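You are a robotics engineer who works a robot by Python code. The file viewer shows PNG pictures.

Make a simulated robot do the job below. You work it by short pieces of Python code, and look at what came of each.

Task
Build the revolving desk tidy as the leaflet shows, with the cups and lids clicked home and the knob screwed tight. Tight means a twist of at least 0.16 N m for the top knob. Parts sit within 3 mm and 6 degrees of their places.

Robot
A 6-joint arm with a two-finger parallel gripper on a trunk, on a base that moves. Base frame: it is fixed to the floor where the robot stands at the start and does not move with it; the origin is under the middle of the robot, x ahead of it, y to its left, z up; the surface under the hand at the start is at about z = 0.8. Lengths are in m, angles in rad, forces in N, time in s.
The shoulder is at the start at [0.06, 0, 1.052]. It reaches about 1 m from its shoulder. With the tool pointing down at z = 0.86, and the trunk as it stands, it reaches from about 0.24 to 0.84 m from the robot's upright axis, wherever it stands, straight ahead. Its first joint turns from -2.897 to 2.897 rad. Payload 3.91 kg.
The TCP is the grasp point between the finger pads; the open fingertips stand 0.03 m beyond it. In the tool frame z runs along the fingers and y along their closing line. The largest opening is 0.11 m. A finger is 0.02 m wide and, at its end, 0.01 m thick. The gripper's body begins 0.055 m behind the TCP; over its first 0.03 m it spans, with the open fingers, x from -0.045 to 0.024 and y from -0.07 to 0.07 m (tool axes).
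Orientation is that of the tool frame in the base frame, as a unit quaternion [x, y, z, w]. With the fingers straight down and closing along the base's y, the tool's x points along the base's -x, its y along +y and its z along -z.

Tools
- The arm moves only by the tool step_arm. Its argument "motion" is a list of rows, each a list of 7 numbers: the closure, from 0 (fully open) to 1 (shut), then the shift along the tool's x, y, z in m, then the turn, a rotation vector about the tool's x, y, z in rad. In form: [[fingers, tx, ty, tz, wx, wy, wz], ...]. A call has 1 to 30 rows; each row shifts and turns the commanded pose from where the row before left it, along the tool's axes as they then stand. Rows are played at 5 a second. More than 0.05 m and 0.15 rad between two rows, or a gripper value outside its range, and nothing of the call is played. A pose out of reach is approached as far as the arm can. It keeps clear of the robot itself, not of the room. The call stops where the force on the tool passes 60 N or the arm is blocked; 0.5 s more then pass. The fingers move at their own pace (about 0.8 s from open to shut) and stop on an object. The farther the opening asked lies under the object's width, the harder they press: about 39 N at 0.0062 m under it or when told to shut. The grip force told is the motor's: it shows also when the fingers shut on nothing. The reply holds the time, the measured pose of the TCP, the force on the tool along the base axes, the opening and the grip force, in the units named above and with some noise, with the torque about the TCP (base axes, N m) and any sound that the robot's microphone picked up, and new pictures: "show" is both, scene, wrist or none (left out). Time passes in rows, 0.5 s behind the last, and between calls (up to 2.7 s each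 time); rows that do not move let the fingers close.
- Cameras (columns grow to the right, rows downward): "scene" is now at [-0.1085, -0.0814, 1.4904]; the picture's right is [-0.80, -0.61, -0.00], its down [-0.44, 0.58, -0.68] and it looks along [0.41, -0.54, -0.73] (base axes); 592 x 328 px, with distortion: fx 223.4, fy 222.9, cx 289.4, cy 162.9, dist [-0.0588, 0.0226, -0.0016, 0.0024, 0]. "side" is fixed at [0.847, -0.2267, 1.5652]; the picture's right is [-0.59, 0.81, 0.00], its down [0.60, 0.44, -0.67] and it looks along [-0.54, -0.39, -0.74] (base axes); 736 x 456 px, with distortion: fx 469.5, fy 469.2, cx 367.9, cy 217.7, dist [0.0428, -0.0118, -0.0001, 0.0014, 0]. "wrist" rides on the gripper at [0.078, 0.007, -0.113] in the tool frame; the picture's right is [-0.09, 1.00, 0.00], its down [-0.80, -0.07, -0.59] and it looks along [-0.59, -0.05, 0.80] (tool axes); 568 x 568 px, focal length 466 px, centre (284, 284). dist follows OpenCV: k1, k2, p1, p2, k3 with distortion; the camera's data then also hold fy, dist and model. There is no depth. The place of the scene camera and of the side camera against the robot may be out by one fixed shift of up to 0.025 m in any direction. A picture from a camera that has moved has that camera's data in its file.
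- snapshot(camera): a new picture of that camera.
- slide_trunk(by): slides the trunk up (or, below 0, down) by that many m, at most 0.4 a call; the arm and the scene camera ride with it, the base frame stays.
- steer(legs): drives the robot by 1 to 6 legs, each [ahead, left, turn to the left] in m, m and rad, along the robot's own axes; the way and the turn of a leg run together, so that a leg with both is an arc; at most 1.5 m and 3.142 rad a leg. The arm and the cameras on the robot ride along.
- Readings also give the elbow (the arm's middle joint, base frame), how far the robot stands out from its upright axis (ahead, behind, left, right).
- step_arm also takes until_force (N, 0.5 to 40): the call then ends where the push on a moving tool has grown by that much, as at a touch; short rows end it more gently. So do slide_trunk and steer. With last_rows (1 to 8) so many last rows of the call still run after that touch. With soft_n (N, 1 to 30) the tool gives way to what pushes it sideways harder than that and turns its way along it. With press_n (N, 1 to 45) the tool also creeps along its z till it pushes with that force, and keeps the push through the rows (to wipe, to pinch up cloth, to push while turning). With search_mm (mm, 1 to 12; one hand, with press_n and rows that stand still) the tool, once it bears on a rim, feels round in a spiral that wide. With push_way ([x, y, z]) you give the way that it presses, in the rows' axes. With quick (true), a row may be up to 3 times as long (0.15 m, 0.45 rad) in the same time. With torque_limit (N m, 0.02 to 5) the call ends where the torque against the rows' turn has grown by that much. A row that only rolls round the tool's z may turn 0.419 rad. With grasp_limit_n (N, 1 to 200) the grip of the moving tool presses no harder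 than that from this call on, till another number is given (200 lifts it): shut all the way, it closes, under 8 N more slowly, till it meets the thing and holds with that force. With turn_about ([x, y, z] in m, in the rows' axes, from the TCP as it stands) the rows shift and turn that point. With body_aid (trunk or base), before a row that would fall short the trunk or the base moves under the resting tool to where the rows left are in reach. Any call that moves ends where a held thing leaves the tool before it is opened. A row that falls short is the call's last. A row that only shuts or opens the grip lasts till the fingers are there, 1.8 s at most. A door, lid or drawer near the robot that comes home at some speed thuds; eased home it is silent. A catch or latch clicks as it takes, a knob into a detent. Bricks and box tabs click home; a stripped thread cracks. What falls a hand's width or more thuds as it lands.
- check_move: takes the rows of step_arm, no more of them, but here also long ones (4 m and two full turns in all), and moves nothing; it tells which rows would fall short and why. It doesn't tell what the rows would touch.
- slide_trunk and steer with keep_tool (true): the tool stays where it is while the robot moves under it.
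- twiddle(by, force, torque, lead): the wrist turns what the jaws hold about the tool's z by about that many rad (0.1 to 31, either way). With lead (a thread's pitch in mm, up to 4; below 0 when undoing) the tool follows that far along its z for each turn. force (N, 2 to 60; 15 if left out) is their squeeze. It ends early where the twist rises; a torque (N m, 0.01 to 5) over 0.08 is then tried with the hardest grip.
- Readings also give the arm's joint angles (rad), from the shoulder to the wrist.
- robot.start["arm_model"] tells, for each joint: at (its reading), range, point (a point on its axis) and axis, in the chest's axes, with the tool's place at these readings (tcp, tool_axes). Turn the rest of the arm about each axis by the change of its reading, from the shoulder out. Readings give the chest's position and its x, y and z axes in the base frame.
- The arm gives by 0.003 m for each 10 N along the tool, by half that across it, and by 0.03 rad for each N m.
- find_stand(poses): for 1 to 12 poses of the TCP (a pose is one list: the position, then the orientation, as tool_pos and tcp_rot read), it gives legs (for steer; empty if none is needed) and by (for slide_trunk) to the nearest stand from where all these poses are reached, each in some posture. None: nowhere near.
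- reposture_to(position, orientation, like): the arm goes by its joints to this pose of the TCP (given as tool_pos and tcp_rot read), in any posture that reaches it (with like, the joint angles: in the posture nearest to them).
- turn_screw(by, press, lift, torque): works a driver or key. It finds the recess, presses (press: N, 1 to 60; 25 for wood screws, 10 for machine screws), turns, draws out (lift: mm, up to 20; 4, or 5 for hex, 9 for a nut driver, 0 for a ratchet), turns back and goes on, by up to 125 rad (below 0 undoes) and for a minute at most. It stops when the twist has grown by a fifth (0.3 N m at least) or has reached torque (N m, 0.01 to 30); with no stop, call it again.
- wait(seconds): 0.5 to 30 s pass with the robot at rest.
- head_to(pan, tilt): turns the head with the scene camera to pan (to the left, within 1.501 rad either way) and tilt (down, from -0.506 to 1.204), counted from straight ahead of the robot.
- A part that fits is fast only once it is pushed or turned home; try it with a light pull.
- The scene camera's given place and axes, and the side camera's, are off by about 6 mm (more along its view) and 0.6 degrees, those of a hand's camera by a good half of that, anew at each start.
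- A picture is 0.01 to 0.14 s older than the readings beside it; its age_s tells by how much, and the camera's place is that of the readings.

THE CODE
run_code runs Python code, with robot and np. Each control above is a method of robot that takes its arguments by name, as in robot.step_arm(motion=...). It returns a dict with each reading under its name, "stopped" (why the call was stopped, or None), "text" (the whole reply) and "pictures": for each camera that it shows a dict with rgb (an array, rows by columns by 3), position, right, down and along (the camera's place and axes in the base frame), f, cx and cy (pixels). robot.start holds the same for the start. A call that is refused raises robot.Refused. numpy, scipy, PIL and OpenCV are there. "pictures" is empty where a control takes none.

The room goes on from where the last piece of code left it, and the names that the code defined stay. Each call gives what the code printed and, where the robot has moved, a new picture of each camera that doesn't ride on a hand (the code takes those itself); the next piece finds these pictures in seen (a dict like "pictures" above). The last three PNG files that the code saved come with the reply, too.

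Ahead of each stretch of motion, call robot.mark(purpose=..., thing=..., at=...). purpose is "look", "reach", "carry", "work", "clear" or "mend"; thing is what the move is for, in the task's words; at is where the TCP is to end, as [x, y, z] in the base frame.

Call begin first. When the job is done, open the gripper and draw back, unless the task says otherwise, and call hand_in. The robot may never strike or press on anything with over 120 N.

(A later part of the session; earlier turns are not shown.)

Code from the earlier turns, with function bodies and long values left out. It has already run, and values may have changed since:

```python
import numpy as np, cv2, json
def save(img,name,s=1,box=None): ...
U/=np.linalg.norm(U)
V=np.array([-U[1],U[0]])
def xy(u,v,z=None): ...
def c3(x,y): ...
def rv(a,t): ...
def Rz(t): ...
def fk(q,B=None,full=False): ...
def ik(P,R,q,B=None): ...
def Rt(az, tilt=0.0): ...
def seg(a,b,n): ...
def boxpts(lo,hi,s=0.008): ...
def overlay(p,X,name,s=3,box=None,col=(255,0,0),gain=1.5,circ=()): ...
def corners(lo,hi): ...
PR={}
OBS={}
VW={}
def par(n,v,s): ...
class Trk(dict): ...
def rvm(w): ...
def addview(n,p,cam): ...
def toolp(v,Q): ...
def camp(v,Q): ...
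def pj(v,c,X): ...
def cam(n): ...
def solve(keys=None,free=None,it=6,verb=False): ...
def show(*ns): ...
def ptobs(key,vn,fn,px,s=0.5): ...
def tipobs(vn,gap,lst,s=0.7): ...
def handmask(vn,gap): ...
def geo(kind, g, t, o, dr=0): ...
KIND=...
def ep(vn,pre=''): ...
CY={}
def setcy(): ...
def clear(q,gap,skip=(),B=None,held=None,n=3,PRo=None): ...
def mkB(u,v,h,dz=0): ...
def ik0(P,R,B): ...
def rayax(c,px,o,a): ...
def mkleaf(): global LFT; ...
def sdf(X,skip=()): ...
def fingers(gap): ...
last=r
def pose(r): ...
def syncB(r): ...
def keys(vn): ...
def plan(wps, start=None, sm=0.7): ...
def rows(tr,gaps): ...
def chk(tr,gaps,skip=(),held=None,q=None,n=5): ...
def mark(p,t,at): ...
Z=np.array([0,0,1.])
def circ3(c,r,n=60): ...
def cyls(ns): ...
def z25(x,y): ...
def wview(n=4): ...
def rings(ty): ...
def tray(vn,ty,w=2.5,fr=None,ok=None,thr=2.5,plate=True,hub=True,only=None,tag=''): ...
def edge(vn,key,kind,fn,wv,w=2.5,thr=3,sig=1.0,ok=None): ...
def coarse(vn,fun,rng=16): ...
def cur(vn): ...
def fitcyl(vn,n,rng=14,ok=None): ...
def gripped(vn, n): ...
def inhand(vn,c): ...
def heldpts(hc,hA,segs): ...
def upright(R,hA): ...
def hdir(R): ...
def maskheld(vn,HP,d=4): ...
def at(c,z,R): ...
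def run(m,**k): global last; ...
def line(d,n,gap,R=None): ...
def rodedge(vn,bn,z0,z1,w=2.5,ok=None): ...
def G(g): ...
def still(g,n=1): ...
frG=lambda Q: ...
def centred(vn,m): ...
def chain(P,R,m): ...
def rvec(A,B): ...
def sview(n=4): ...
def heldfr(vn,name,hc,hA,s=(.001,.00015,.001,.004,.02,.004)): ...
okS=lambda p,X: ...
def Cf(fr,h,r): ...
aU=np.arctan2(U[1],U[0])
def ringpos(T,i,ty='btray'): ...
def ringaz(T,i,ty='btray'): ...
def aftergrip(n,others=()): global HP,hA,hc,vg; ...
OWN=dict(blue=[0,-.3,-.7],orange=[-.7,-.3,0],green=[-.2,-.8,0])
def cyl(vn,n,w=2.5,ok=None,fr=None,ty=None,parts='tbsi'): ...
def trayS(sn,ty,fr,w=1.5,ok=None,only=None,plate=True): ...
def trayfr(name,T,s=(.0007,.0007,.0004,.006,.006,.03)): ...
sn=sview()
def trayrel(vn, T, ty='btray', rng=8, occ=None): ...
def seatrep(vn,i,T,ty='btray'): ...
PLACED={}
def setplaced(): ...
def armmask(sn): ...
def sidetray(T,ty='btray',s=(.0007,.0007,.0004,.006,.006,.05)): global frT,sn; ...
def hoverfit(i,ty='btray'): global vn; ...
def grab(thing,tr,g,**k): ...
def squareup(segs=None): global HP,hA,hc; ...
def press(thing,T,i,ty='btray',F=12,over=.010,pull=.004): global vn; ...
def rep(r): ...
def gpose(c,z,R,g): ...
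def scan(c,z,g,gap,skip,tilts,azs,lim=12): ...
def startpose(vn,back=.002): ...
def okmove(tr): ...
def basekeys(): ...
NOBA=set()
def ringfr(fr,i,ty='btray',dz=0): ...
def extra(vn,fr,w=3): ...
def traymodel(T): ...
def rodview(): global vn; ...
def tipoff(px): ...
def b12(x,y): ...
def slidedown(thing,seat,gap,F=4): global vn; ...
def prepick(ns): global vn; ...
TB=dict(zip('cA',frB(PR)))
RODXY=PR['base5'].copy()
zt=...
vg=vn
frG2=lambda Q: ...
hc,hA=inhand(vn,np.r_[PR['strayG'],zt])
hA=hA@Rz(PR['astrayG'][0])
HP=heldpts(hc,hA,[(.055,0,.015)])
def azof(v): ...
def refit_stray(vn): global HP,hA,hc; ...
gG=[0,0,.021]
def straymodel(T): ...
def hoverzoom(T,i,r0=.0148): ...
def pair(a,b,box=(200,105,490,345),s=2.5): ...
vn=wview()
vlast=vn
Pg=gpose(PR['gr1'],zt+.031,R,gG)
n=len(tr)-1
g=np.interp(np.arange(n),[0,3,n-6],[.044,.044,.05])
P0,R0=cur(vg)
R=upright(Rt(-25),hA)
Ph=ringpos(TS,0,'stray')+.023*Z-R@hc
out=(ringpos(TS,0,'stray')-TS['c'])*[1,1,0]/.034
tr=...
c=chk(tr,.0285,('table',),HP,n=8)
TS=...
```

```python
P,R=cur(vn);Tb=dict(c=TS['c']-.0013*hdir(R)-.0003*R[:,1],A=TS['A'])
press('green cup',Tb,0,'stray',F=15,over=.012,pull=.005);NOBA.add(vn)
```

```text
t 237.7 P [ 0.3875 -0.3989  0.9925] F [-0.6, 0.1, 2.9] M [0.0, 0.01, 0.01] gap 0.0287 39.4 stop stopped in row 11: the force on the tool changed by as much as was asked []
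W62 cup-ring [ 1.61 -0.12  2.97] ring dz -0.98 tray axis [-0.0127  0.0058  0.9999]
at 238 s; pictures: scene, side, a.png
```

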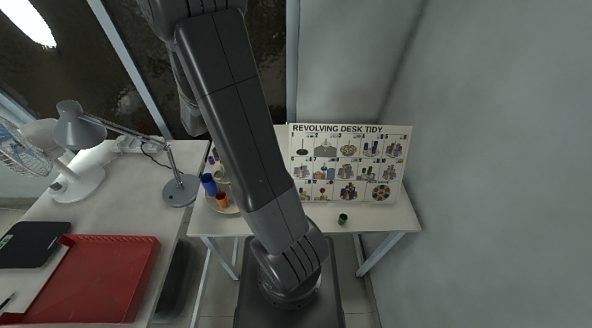

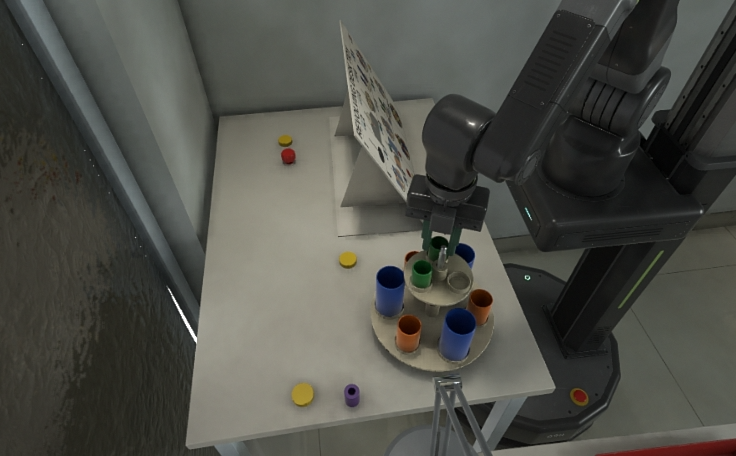

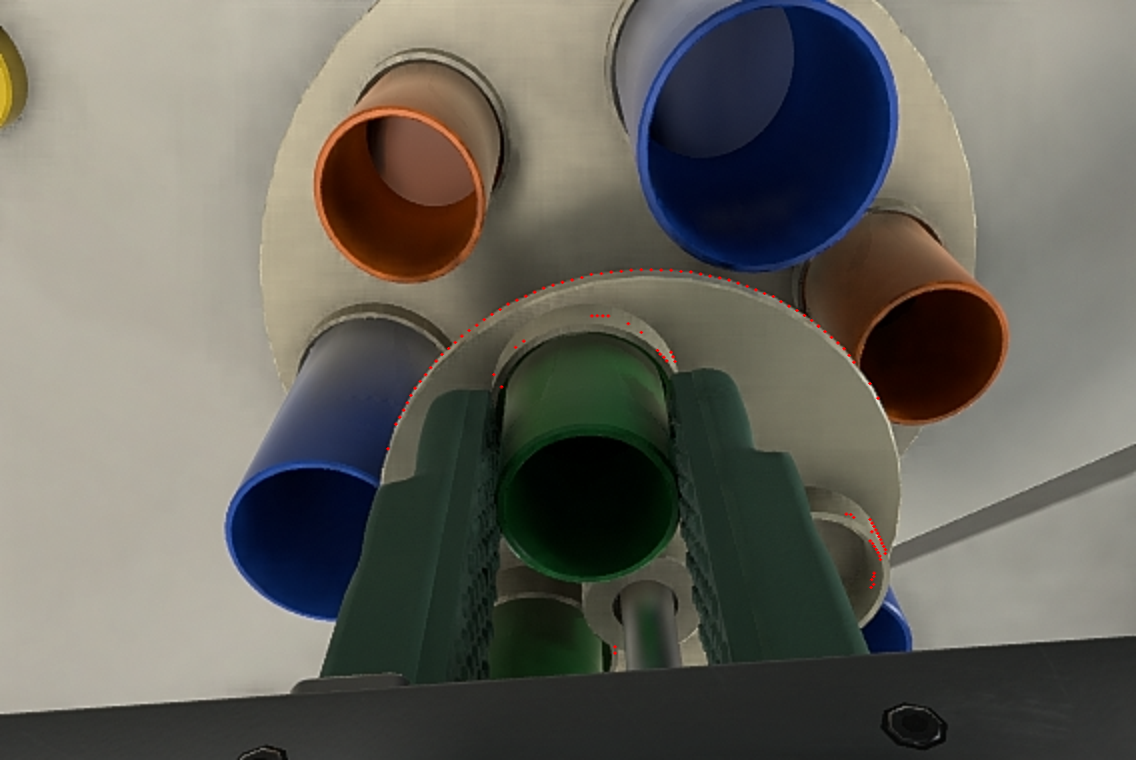

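```python
PLACED['gr1']=('stray',0);setplaced();vlast=vn
P0,R0=startpose(vlast,-.001);R=Rt(-112,6);Pg=gpose(PR['gr2'],zt+.031,R,gG)
tr=plan([(P0+.03*Z,R0,.1),(P0+.07*Z,R0,.2),(xy(.40,.06,1.04),Rt(-75,4)),(Pg+.12*Z,R),(Pg+.04*Z,R,.18),(Pg,R,.08)],(P0,R0),sm=.6);n=len(tr)-1
g=np.interp(np.arange(n),[0,3,n-6],[.044,.044,.05]);c=chk(tr,g,n=10)
if c>2 and okmove(tr):
    mark('clear','green cup',P0);run(line(.001*Z,1,0,R0)+still(.044))
    grab('green cup',tr,g);aftergrip('gr2');squareup()
    TS=sidetray(dict(c=np.r_[RODXY,zt+.1365],A=Rz(np.arctan2(TS['A'][1,0],TS['A'][0,0]))),'stray',(.0006,.0006,.001,.006,.006,.08));NOBA.add(sn);print(TS['c']-np.r_[RODXY,zt],[ringaz(TS,i,'stray') for i in range(3)])
    overlay(cam(sn),straymodel(TS),'b.png',8,(395,230,480,315),gain=1.3)
```

```text
rows 22 ikerr 0.0000 maxdq 0.14 minq6 0.22 q [ 0.49  0.89  2.14 -0.06  0.22 -0.07] [(5, 'fing-gr1', 0), (9, 'fing-gr2', 19), (14, 'fing-stray', 0), (17, 'fing-stray.h', 0), (21, 'fing-table', 21), (24, 'fing-rod', 0), (31, 'fing-teal', 0), (36, 'fing-gr3', 0), (41, 'body-rod', 0), (41, 'fing-dark', 0)]
every row is in reach
t 238.5 P [ 0.387  -0.3987  0.993 ] F [0.6, -1.2, 0.3] M [0.03, -0.04, 0.03] gap 0.044 0.0 stop  []
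t 245.0 P [ 0.0364 -0.5647  0.8524] F [-0.3, 0.1, 1.5] M [-0.05, 0.05, 0.03] gap 0.0284 38.5 stop  ['mean force: [-0.04, -0.01, 0.45]']
W63 shift [ 0.  -3.5]
rms 0.29294970831450495 85
moved [-2.3042 -0.3087]
hc [-5.9467  0.1584 54.7918] [ 0.1054 -0.0069 -0.9944]
TS14 [ 0.64  0.11 -0.63 -1.26  3.02 21.31] +- [ 0.44  0.28  0.7   5.71  5.62 10.47]
[0.0006 0.0001 0.1359] [np.float64(-9.42460873356734), np.float64(110.58605233583165), np.float64(-129.4480601950485)]
at 245 s; pictures: scene, side, a.png, b.png
```

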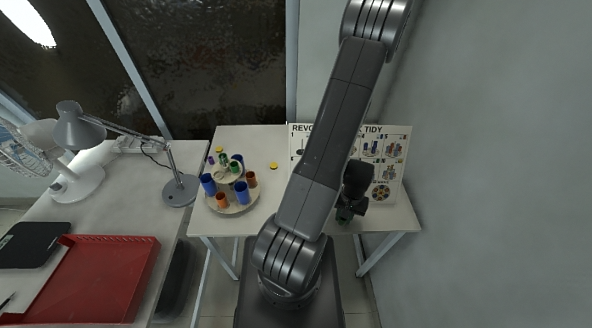

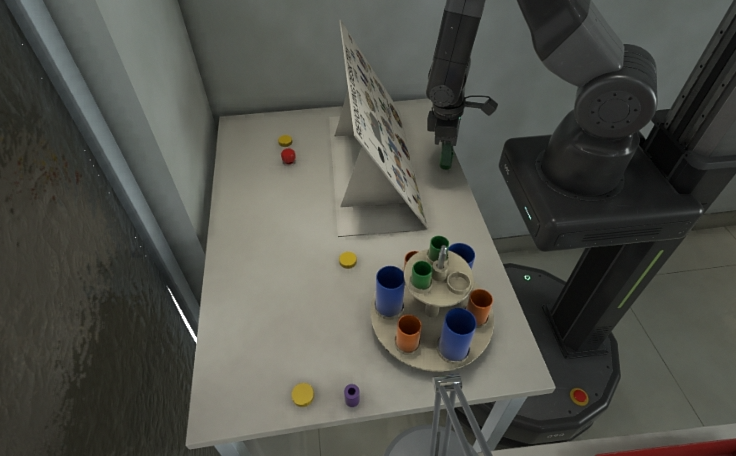

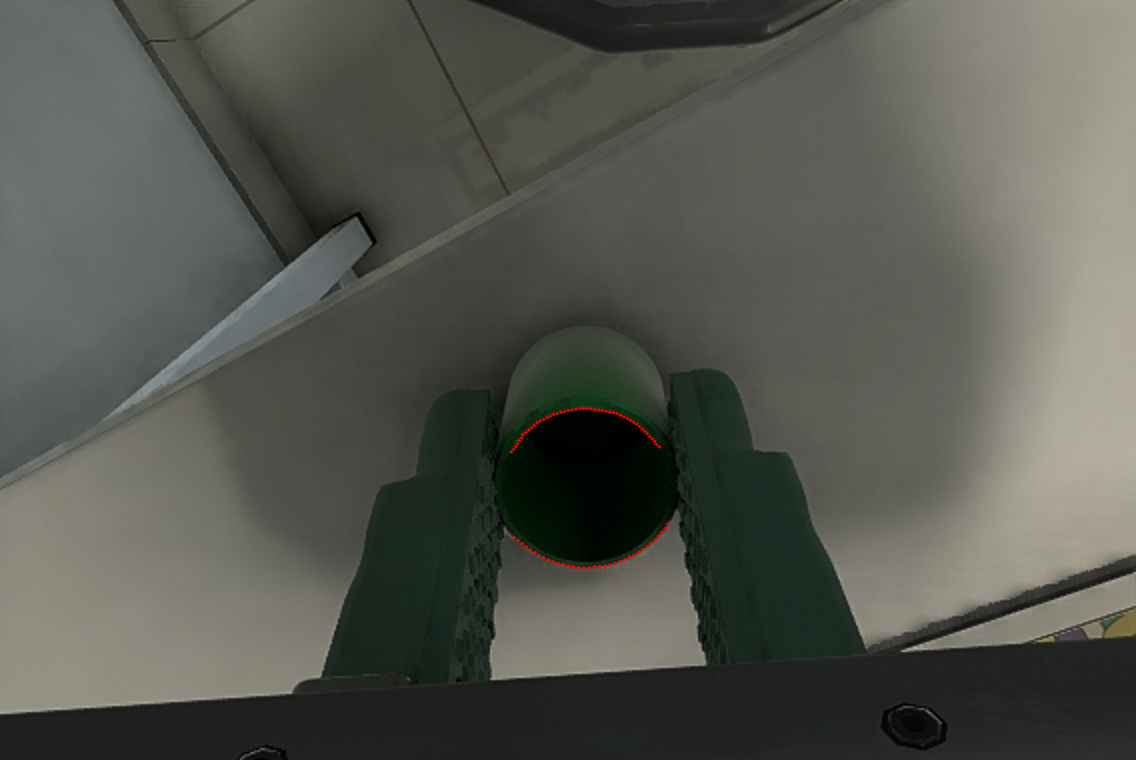

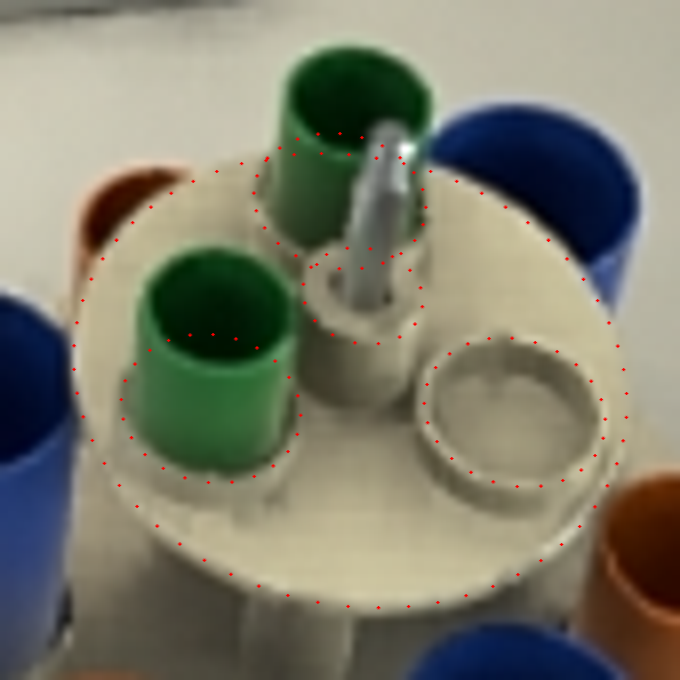

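```python
tray0=tray
def tray(vn,ty,w=2.5,fr=None,**k):
    tray0(vn,ty,w,fr,**k)
    if ty=='stray' and fr is not None and VW[vn]['cam']=='W':
        D=PR['dstray'];edge(vn,'stray.pn','near',Cf(fr,D[1],D[0]-.0002),None,min(w,1.3),2,sig=2);edge(vn,'stray.pb','near',Cf(fr,0.0002,D[0]),None,min(w,1.3),2,sig=2)
setplaced()
P0,R0=cur(vg);R=upright(Rt(-120,6),hA);Ph=ringpos(TS,2,'stray')+.023*Z-R@hc;out=(ringpos(TS,2,'stray')-TS['c'])*[1,1,0]/.034
tr=plan([(P0+.07*Z,R0,.15),(xy(.42,.05,1.02),R0),(Ph+.06*Z+np.r_[.03*U-.05*V,0],R),(Ph+.03*Z+.006*out,R,.15),(Ph,R,.06)],(P0,R0),sm=.6);c=chk(tr,.0285,('table',),HP,n=8)
if c>6 and okmove(tr):
    mark('carry','green cup',Ph);r=run(rows(tr,0));TS=hoverfit(2,'stray');NOBA.add(vn);hoverzoom(TS,2)
```

```text
rows 21 ikerr 0.0000 maxdq 0.16 minq6 0.22 q [-0.77  0.52  1.8   0.13  0.86  1.18] [(7, 'held-stray.h', 20), (11, 'held-stray', 20), (15, 'held-rod', 19), (20, 'fing-rod', 20), (26, 'fing-stray.h', 20), (26, 'held-teal', 20), (27, 'fing-gr1', 20), (29, 'held-gr1', 19)]
every row is in reach
t 250.4 P [ 0.419  -0.3455  1.0148] F [-0.2, 0.6, -0.8] M [0.01, 0.01, 0.02] gap 0.0284 38.6 stop  []
W64 [-1.5 -2.5]
rms 0.3344418216812622 391
off [ 2.3756 -0.8694 23.0609] [-0.0029 -0.      1.    ] [0.0015 0.0041 1.    ]
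vW64 [ 0.3  -0.7   0.18 -0.12 -0.05  0.08] +- [0.32 0.23 0.46 0.99 0.99 0.99]
at 250 s; pictures: scene, side, a.png, c.png
```

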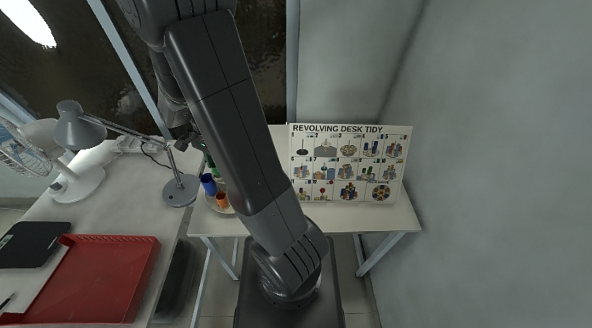

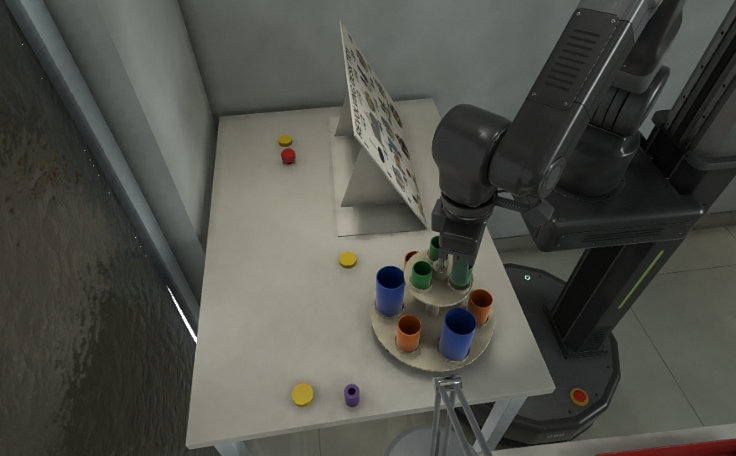

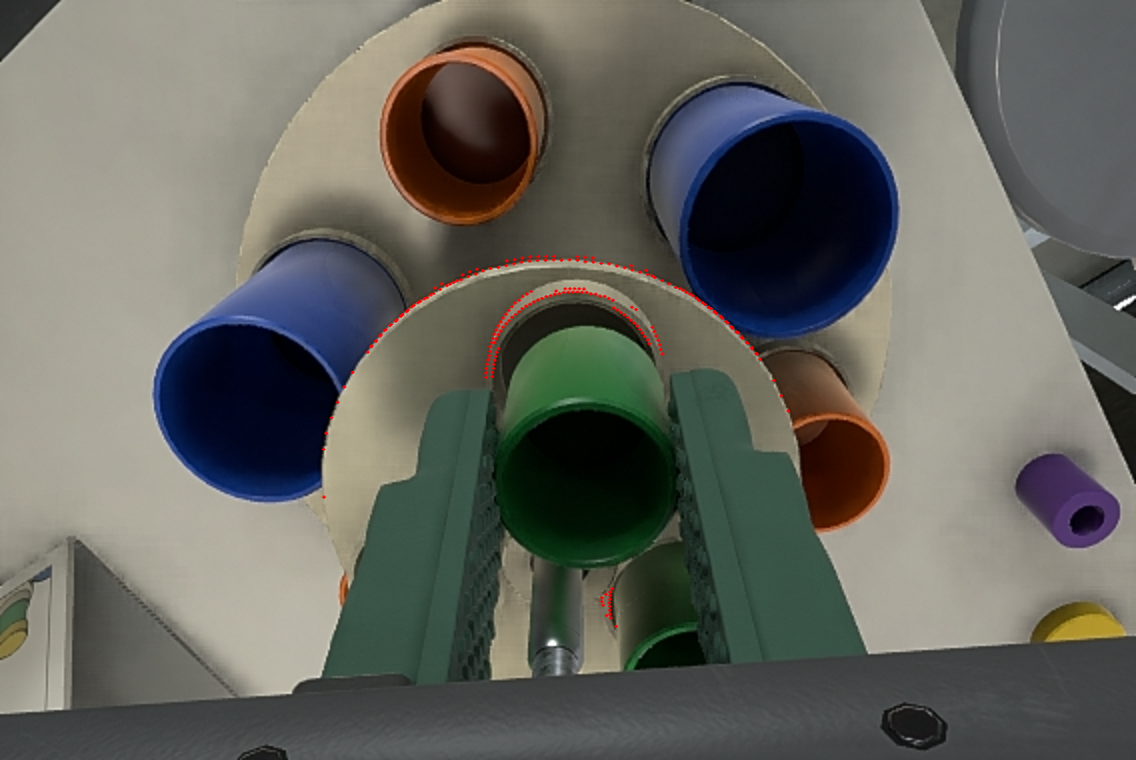

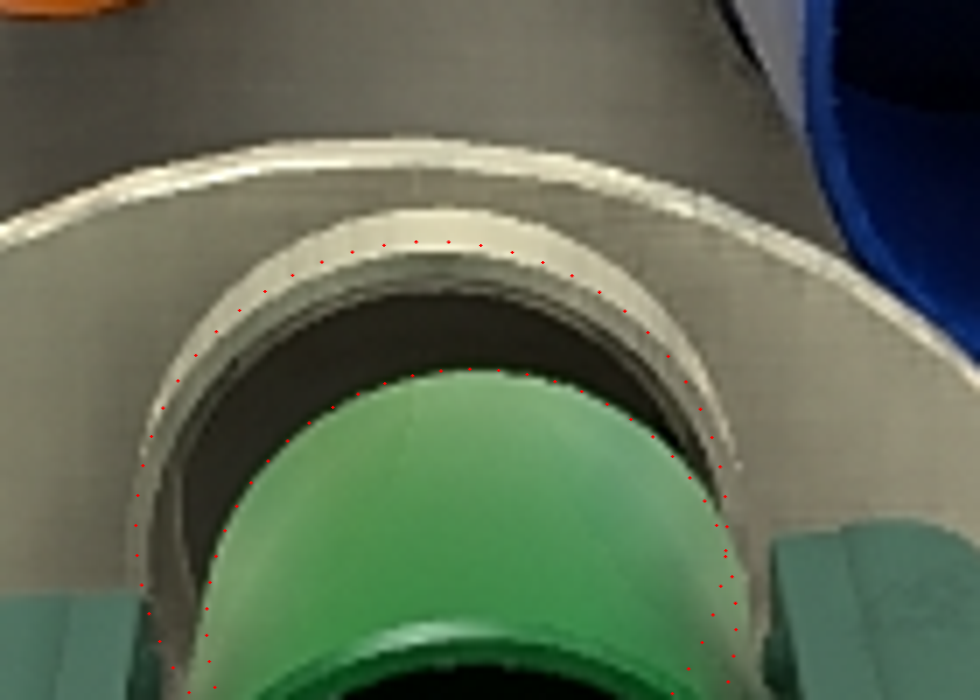

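```python
P,R=cur(vn);Tb=dict(c=TS['c']-.0014*hdir(R)+.0002*R[:,1],A=TS['A'])
press('green cup',Tb,2,'stray',F=15,over=.012,pull=.005);NOBA.add(vn);P,R=cur(vn);print((P+R@hc)[2],(pose(last)[0]+R@hc)[2]);save(np.clip(VW[vn]['p']['rgb']*1.4,0,255),'a.png',3,(100,80,480,350))
```

```text
t 252.9 P [ 0.4167 -0.3446  0.9947] F [0.5, 2.1, 2.5] M [0.02, 0.01, -0.01] gap 0.0281 39.4 stop stopped in row 10: the force on the tool changed by as much as was asked []
W65 cup-ring [ 0.36 -1.18  0.67] ring dz 2.08 tray axis [0.0052 0.0173 0.9998]
0.941264639644397 0.9395882989282656
at 253 s; pictures: scene, side, a.png
```

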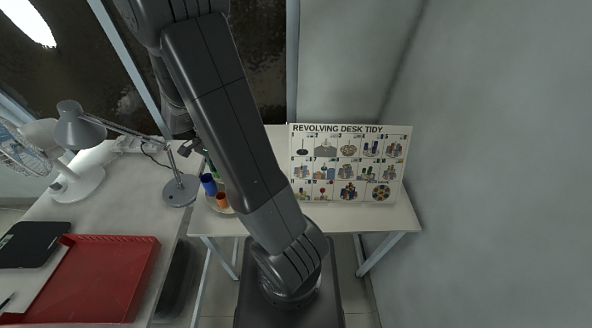

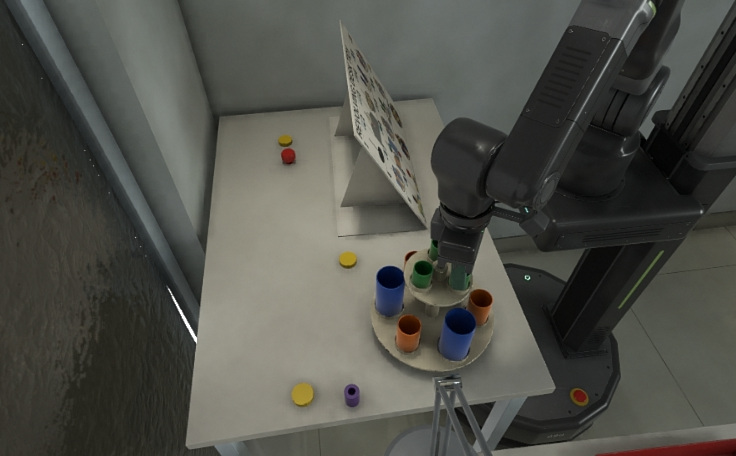

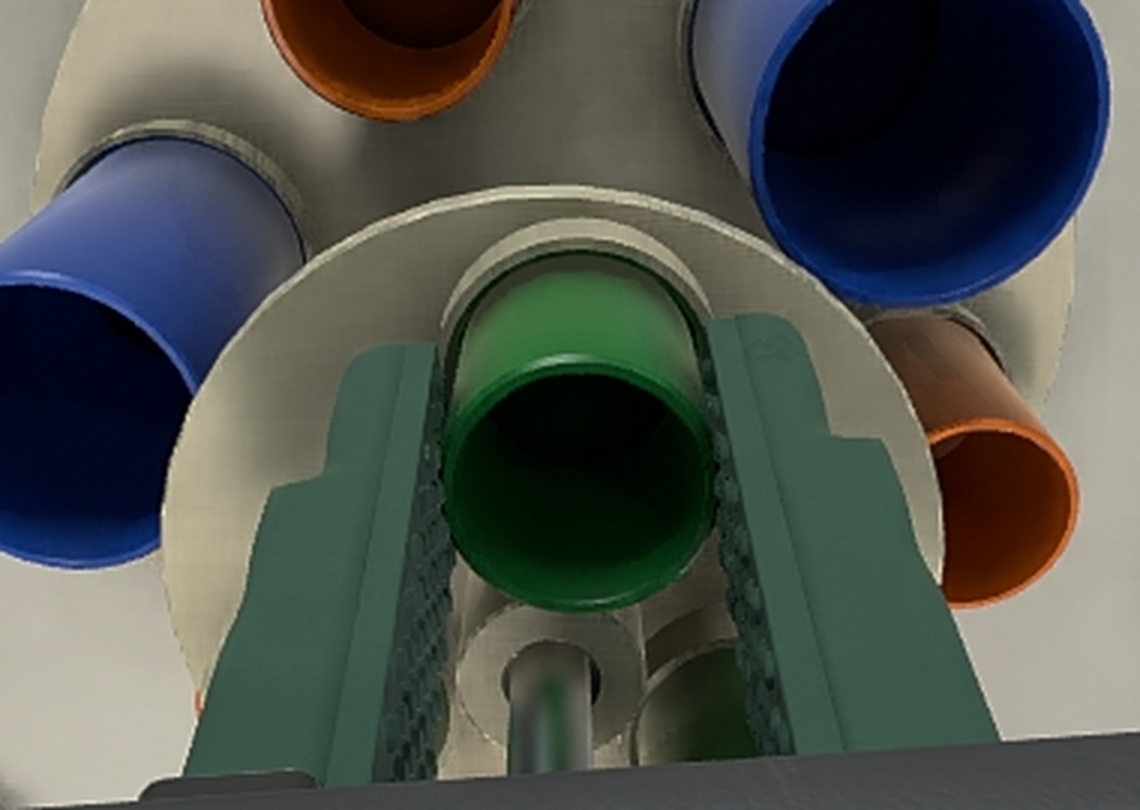

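```python
P0,R0=cur(vn);c0=P0+R0@hc;ax0=np.r_[RODXY,c0[2]];a_now=azof(c0-ax0);da=ringaz(TB,0)-a_now-0.5;print(a_now,da,np.linalg.norm(c0-ax0))
rad=(c0-ax0)/np.linalg.norm(c0-ax0);ax0=c0-rad*.034
tr=[(P0,R0)]
for f in (1-np.cos(np.linspace(0,np.pi,10)))/2:
    R=Rz(np.radians(-18*f))@R0;tr.append((ax0+Rz(np.radians(da*f))@(c0-ax0)+.0012*Z-R@hc,R))
mark('mend','small tray',tr[-1][0]);r=run(rows(tr,0));vn=wview();NOBA.add(vn)
save(np.clip(VW[vn]['p']['rgb']*1.4,0,255),'a.png',2,(0,0,568,380))
```

```text
-131.90991640511743 -35.135974287808295 0.03307889676580471
t 255.1 P [ 0.4376 -0.3517  0.9945] F [0.4, 0.9, 0.8] M [0.05, -0.02, -0.02] gap 0.0281 39.3 stop  []
at 255 s; pictures: scene, side, a.png
```

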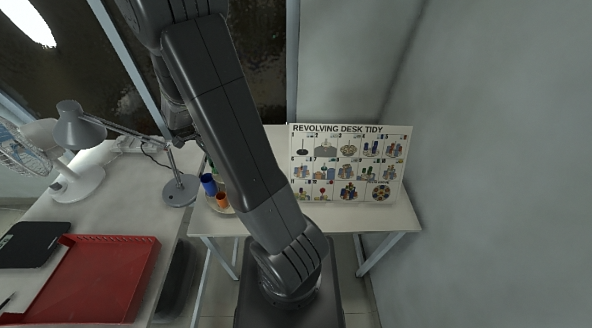

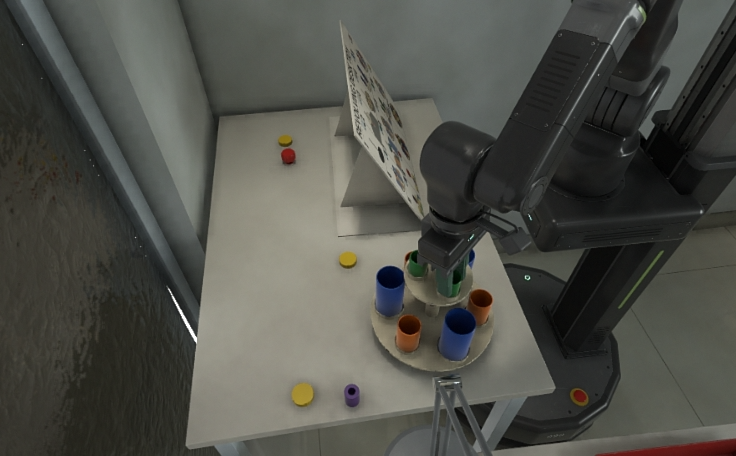

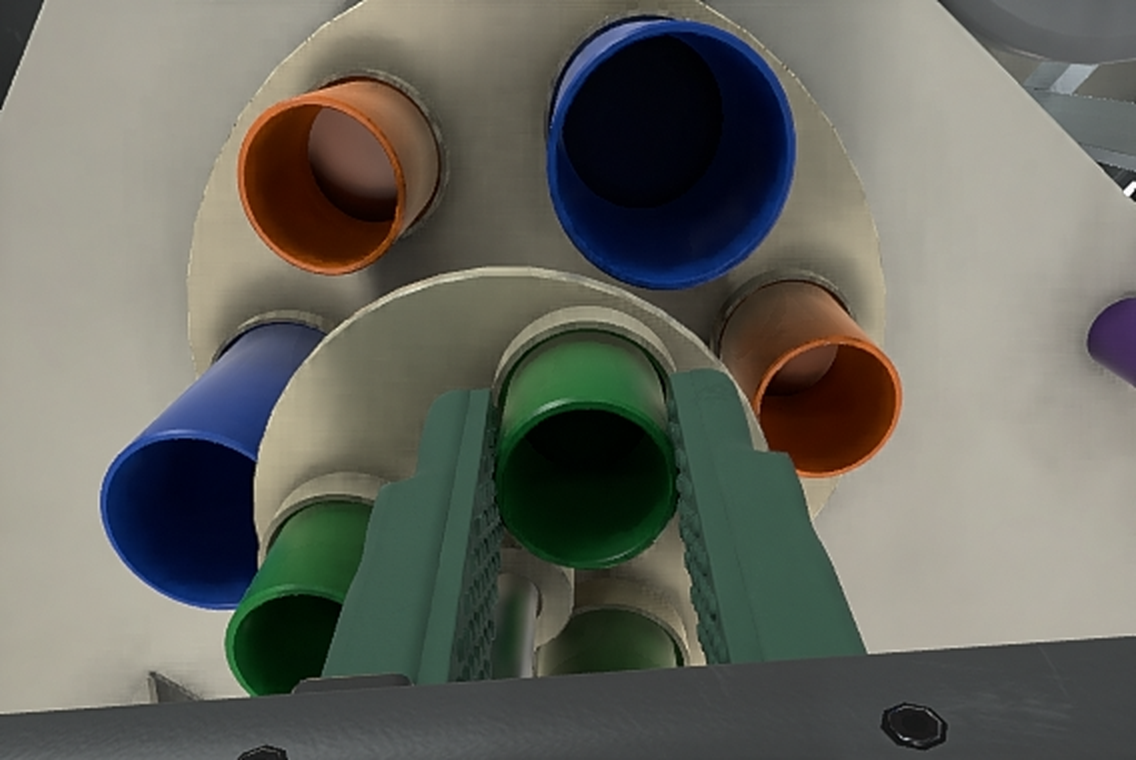

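```python
P0,R0=startpose(vn,0);a_=azof(P0+R0@hc-np.r_[RODXY,0]);print(a_)
TS=dict(c=np.r_[RODXY,zt+.1365],A=Rz(aU+np.radians(a_+120)));PLACED['gr2']=('stray',2);setplaced();vlast=vn
gL=[0,0,.03];R=Rt(-138);Pg=gpose(PR['lid2'],zt+.0018,R,gL);Ph=Pg+.035*Z
tr=plan([(P0+.03*Z,R0,.1),(P0+.075*Z,R0,.2),(xy(.06,.36,1.05),R),(Ph+.07*Z,R),(Ph,R,.12)],(P0,R0),sm=.6);n=len(tr)-1
g=np.interp(np.arange(n),[0,3,n-6],[.042,.042,.052]);c=chk(tr,g,n=10);chk([tr[-1],(Pg,R)],.052,q=chk.q,n=6)
if c>2 and okmove(tr):
    mark('clear','green cup',P0);run(still(.042))
    mark('reach','yellow lid',Pg);run(rows(tr,g));prepick(['lid2','purple']);print(cur(vn)[0]-Ph,rvec(cur(vn)[1],R))
```

```text
-168.83113253439888
rows 17 ikerr 0.0000 maxdq 0.12 minq6 0.80 q [-0.62  1.19  0.98  0.    0.97  1.43] [(5, 'fing-gr2', 0), (10, 'fing-stray.h', 0), (12, 'fing-rod', 0), (13, 'fing-gr1', 0), (14, 'fing-stray', 0), (28, 'fing-lid2', 16), (30, 'fing-teal', 0), (37, 'fing-table', 16), (38, 'body-rod', 0), (38, 'fing-gr3', 0)]
rows 1 ikerr 0.0000 maxdq 0.06 minq6 0.93 q [-0.62  1.25  0.96  0.    0.93  1.43] [(2, 'fing-table', 0), (8, 'fing-lid2', 0), (42, 'fing-purple', 0), (61, 'body-purple', 0), (75, 'arm-lamp1', 0), (77, 'arm-lamp2', 0)]
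every row is in reach
t 255.9 P [ 0.438  -0.3501  0.9952] F [0.4, 0.1, 0.5] M [0.0, 0.0, -0.01] gap 0.0423 0.0 stop  ['mean force: [0.16, 0.31, 0.31]']
t 259.8 P [ 0.6571 -0.4759  0.865 ] F [0.3, -0.1, 0.0] M [-0.05, 0.0, 0.02] gap 0.0527 0.2 stop  []
W67 [array([-0.5, -4. ]), array([-1.5, -4. ])]
rms 0.2518682206333728 273
vW67 [ 0.13 -1.04  0.94 -1.05 -0.03 -1.41] +- [0.09 0.07 0.18 0.94 0.99 0.79]
[-0.0009  0.     -0.0003] [-0.0031  0.0027 -0.002 ]
at 260 s; pictures: scene, side, b.png
```

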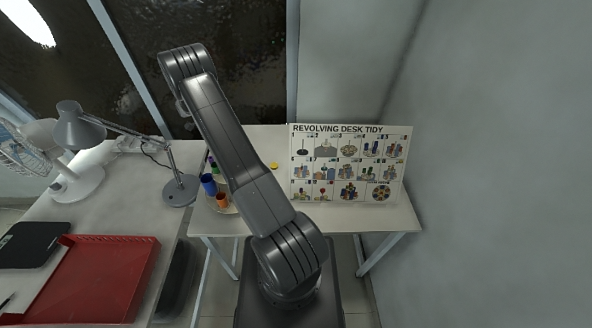

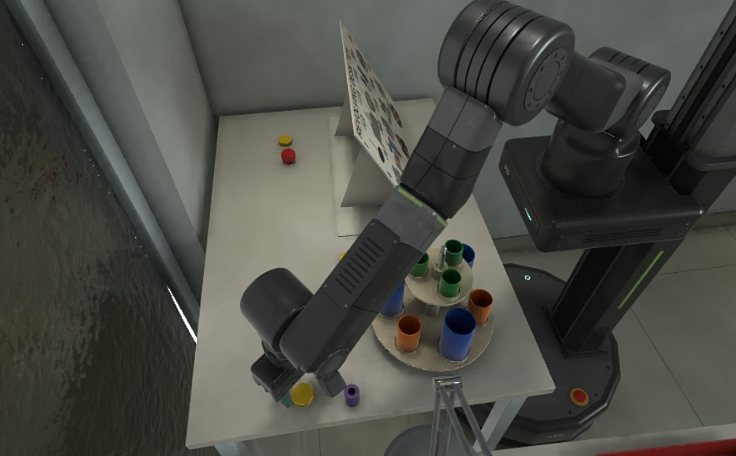

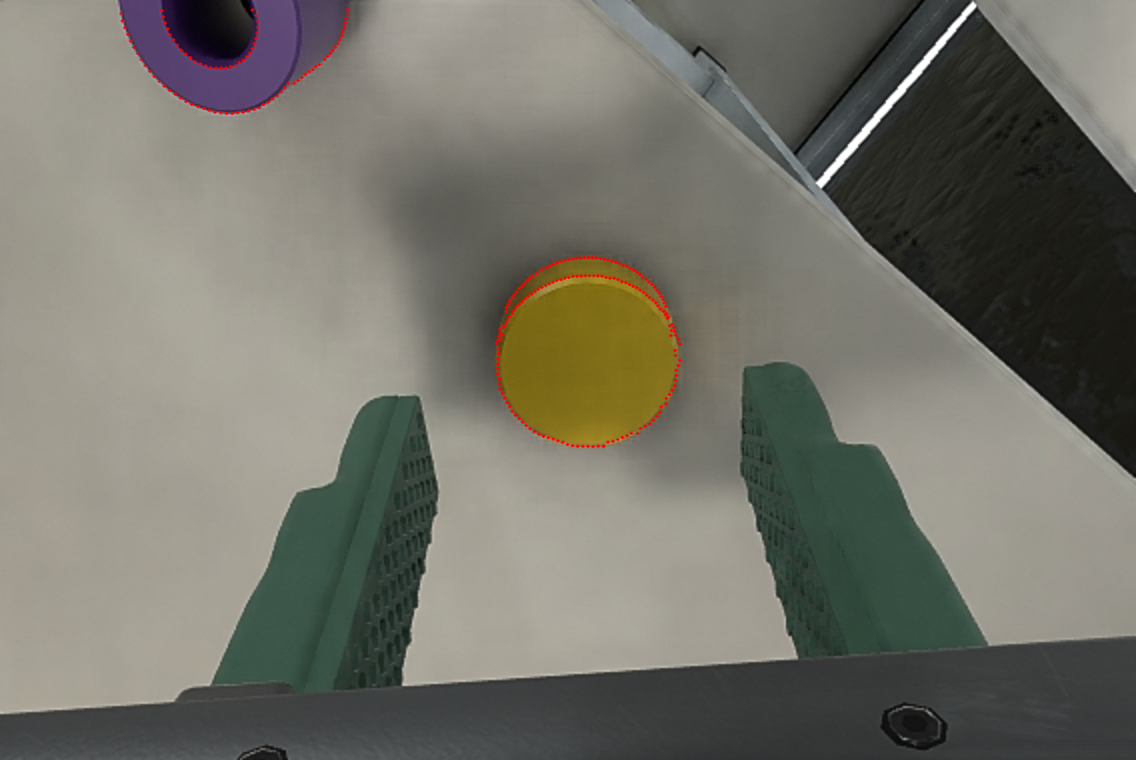

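```python
P0,R0=cur(vn);R=R0;Pg=gpose(PR['lid2'],zt+.0022,R,gL)
tr=plan([(Pg,R,.06)],(P0,R0),sm=.4);grab('yellow lid',tr,np.ones(len(tr)-1)*.052,grasp_limit_n=30);aftergrip('lid2');squareup()
def mouthfr(name,c,s=(.002,.002,.0007)):
    par(name,c,np.array(s));return lambda Q:(Q[name]-Q['dgreen'][1]*Z,np.eye(3))
def sidemouths():
    global sn
    sn=sview();NOBA.add(sn);armmask(sn);VW[sn]['occ']={'rod':CY['rod']};M={}
    for n,(ty,i) in PLACED.items():
        if KIND[n]=='green' and not any(KIND[m]=='lid' and PLACED[m]==(ty,i) for m in PLACED):
            fr=mouthfr('M'+sn+n,ringpos(TS,i,'stray')+.040*Z);coarse(sn,lambda:cyl(sn,n,1.5,fr=fr,parts='i'),3);solve(keys(sn),['M'+sn+n]) if (sn,n+'.in') in OBS else None
            M[i]=PR['M'+sn+n].copy();d=M[i]-np.r_[RODXY,zt];print(n,i,'az %.1f r %.1f z %.1f'%(azof(d),np.hypot(*d[:2])*1000,d[2]*1000))
    return M
MO=sidemouths()
```

```text
t 262.2 P [ 0.658  -0.4748  0.8299] F [-0.4, 0.4, 0.1] M [0.0, -0.02, 0.04] gap 0.034 27.1 stop  ['mean force: [0.32, -0.16, 0.27]']
W68 shift [ 0. -2.]
rms 0.1759669536292731 140
moved [1.3072 0.585 ]
hc [-0.0441  0.0573 31.8664] [-0.0048 -0.0055 -1.    ]
gr3 1 az 71.2 r 34.0 z 180.2
gr1 0 az -46.6 r 34.4 z 180.3
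gr2 2 az -167.5 r 32.2 z 180.4
at 262 s; pictures: scene, side, a.png
```

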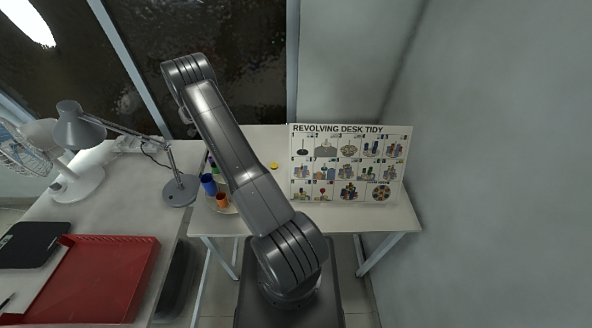

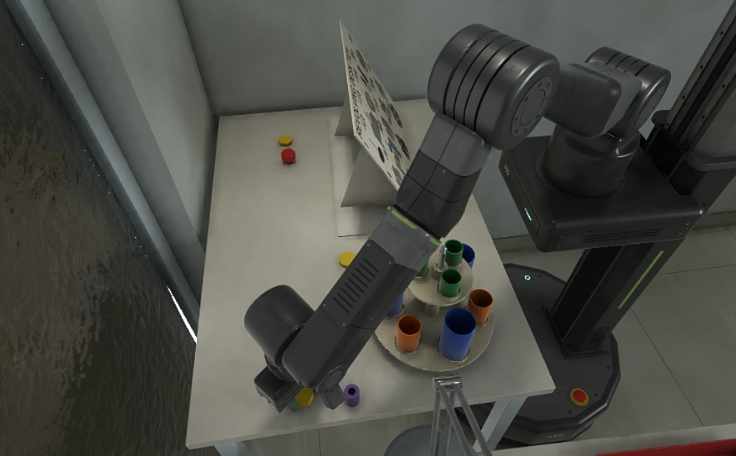

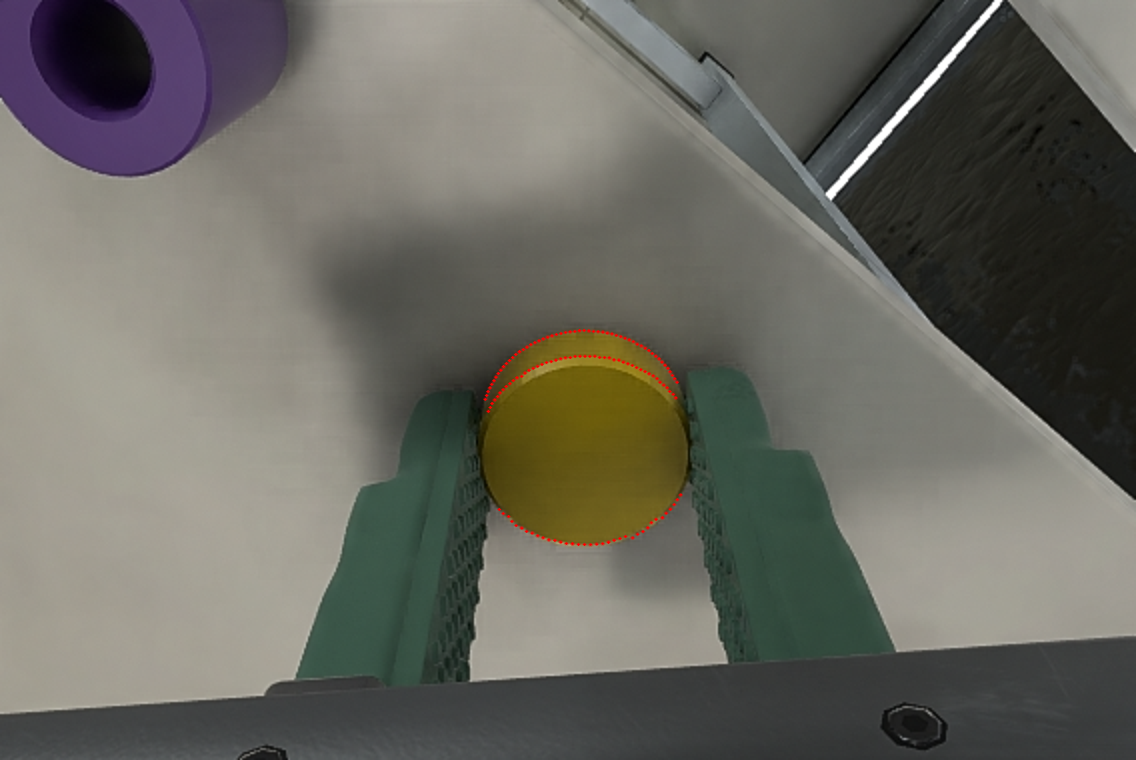

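```python
def lidhover(i,n):
    global vn
    vn=wview();NOBA.add(vn);maskheld(vn,HP,2);VW[vn]['occ']={}
    for m in('blue1','blue2','blue3','or1','or2','or3'): pass
    fr=mouthfr('M'+vn,MO[i],(.003,.003,.0007));D=PR['dgreen']
    def f():
        edge(vn,'greenM.in','near',Cf(fr,D[1],D[2]),OWN['green'],2);edge(vn,'greenM.side','side',lambda Q:(Q['M'+vn]-.02*Z,D[0],.02),None,2,sig=2)
    print(vn,coarse(vn,f,14));solve(keys(vn),['M'+vn]);f();solve(keys(vn),['M'+vn],verb=True);M=PR['M'+vn].copy();P,R=cur(vn)
    print('mouth vs side',(M-MO[i])*1000,'lid-mouth',(P+R@hc-M)*1000,R@hA[:,2])
    save(np.clip(VW[vn]['p']['rgb']*1.4,0,255),'a.png',2,(0,0,568,380))
    overlay(cam(vn),np.r_[circ3(M,D[2]),circ3(M,D[0]),circ3([0,0,0],.0177)@(R@hA).T+P+R@hc],'c.png',7,(225,115,365,215),gain=1.8);return M
P0,R0=cur(vg);R=upright(Rt(-155),hA);Ph=MO[2]+.022*Z-R@hc;out=(MO[2]-np.r_[RODXY,0])*[1,1,0]/.033
tr=plan([(P0+.06*Z,R0,.15),(xy(.06,.38,1.03),R0),(Ph+.045*Z+.02*out+np.r_[.05*V,0],R),(Ph+.02*Z+.004*out,R,.15),(Ph,R,.06)],(P0,R0),sm=.6);c=chk(tr,.034,('table',),HP,n=8)
if c>6 and okmove(tr):
    mark('carry','yellow lid',Ph);r=run(rows(tr,0));M=lidhover(2,'gr2')
```

```text
rows 17 ikerr 0.0000 maxdq 0.12 minq6 0.87 q [-0.81  0.5   1.77 -0.01  0.87  1.93] [(9, 'held-rod', 16), (19, 'fing-rod', 15), (22, 'held-gr2', 16), (24, 'fing-gr2', 16), (30, 'fing-gr1', 16), (33, 'held-gr1', 16), (33, 'held-gr3', 16), (36, 'held-stray.h', 16)]
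every row is in reach
t 265.9 P [ 0.4336 -0.3536  1.0324] F [0.0, -0.1, 0.1] M [0.0, 0.01, -0.02] gap 0.034 26.6 stop  []
W69 [-1.5  1. ]
rms 0.21016554806545565 61
mouth vs side [-0.7498 -0.0789  0.1554] lid-mouth [-3.0394 -0.8783 22.5514] [-0.0017  0.0002  1.    ]
at 266 s; pictures: scene, side, a.png, c.png
```

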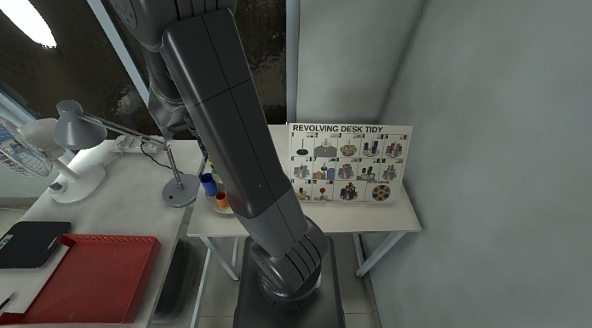

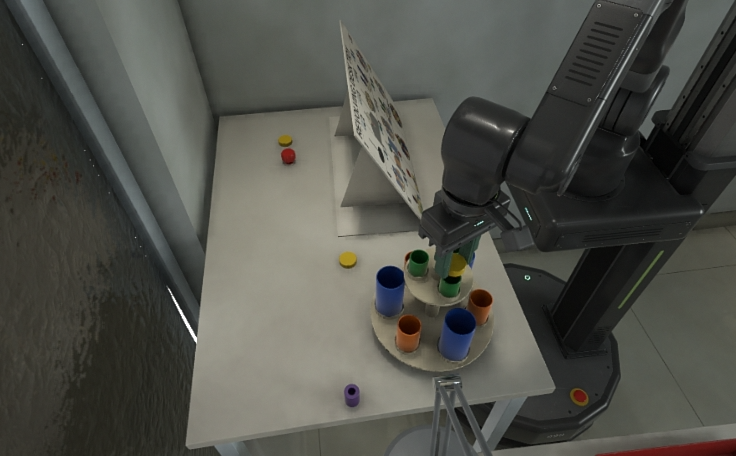

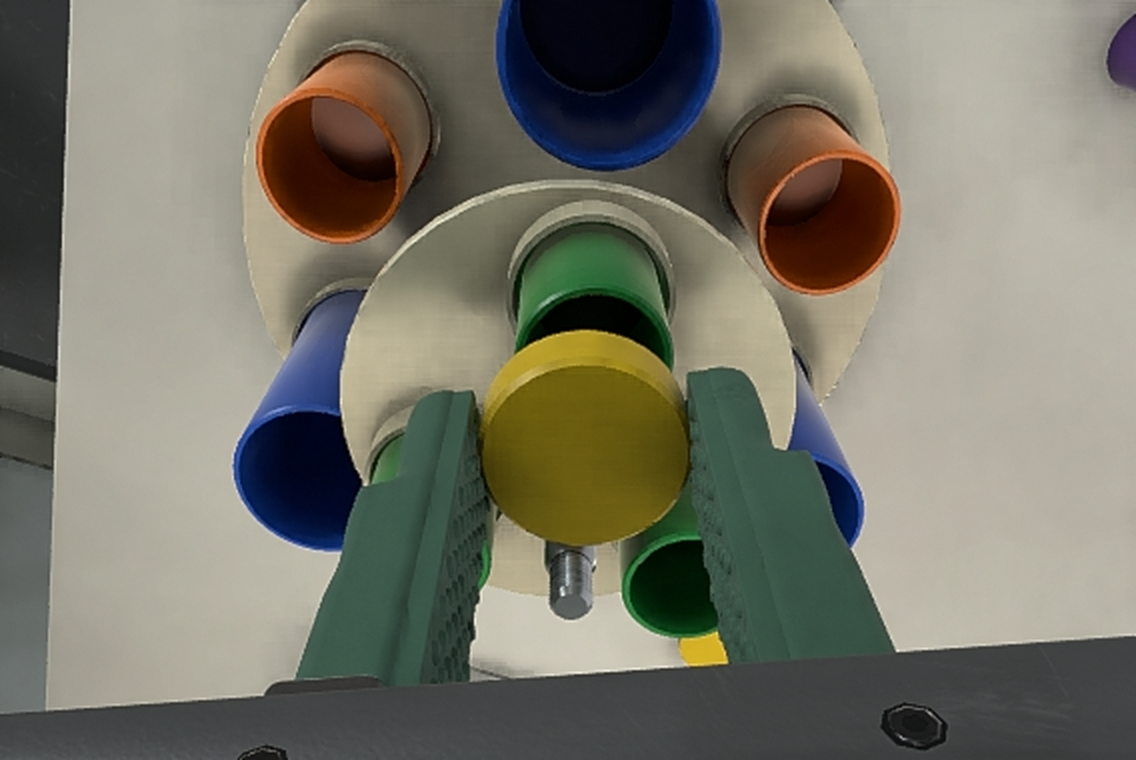

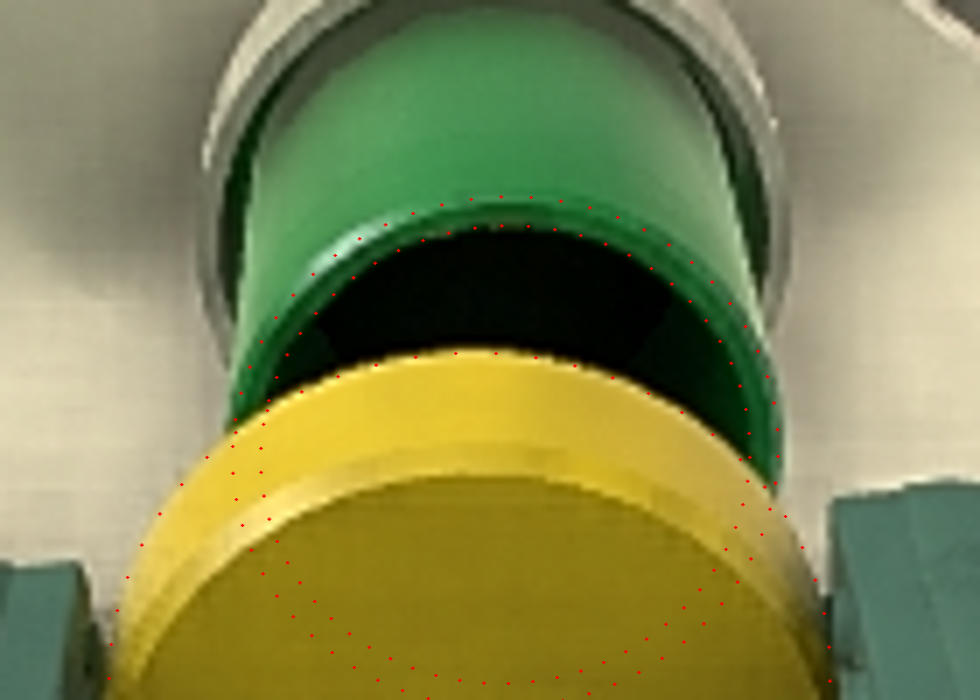

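```python
def lidpress(M,F=15):
    global vn
    P0,R0=cur(vn);d=M-(P0+R0@hc);assert np.hypot(*d[:2])<.006
    mark('work','yellow lid',P0+d-.007*Z)
    r=run(line([d[0],d[1],d[2]+.006],4,0,R0)+line(-.026*Z,11,0,R0),until_force=F)
    vn=wview();NOBA.add(vn);P,R=cur(vn);print(vn,'lid-mouth',(P+R@hc-M)*1000)
    save(np.clip(VW[vn]['p']['rgb']*1.4,0,255),'a.png',3,(100,80,480,350));return r
r=lidpress(M)
```

```text
t 269.0 P [ 0.4388 -0.3495  1.0044] F [0.0, 1.1, 4.3] M [-0.01, 0.07, 0.01] gap 0.034 26.9 stop stopped in row 13: the force on the tool changed by as much as was asked ['heard: snap']
W70 lid-mouth [ 2.2986  2.3806 -5.593 ]
at 269 s; pictures: scene, side, a.png
```

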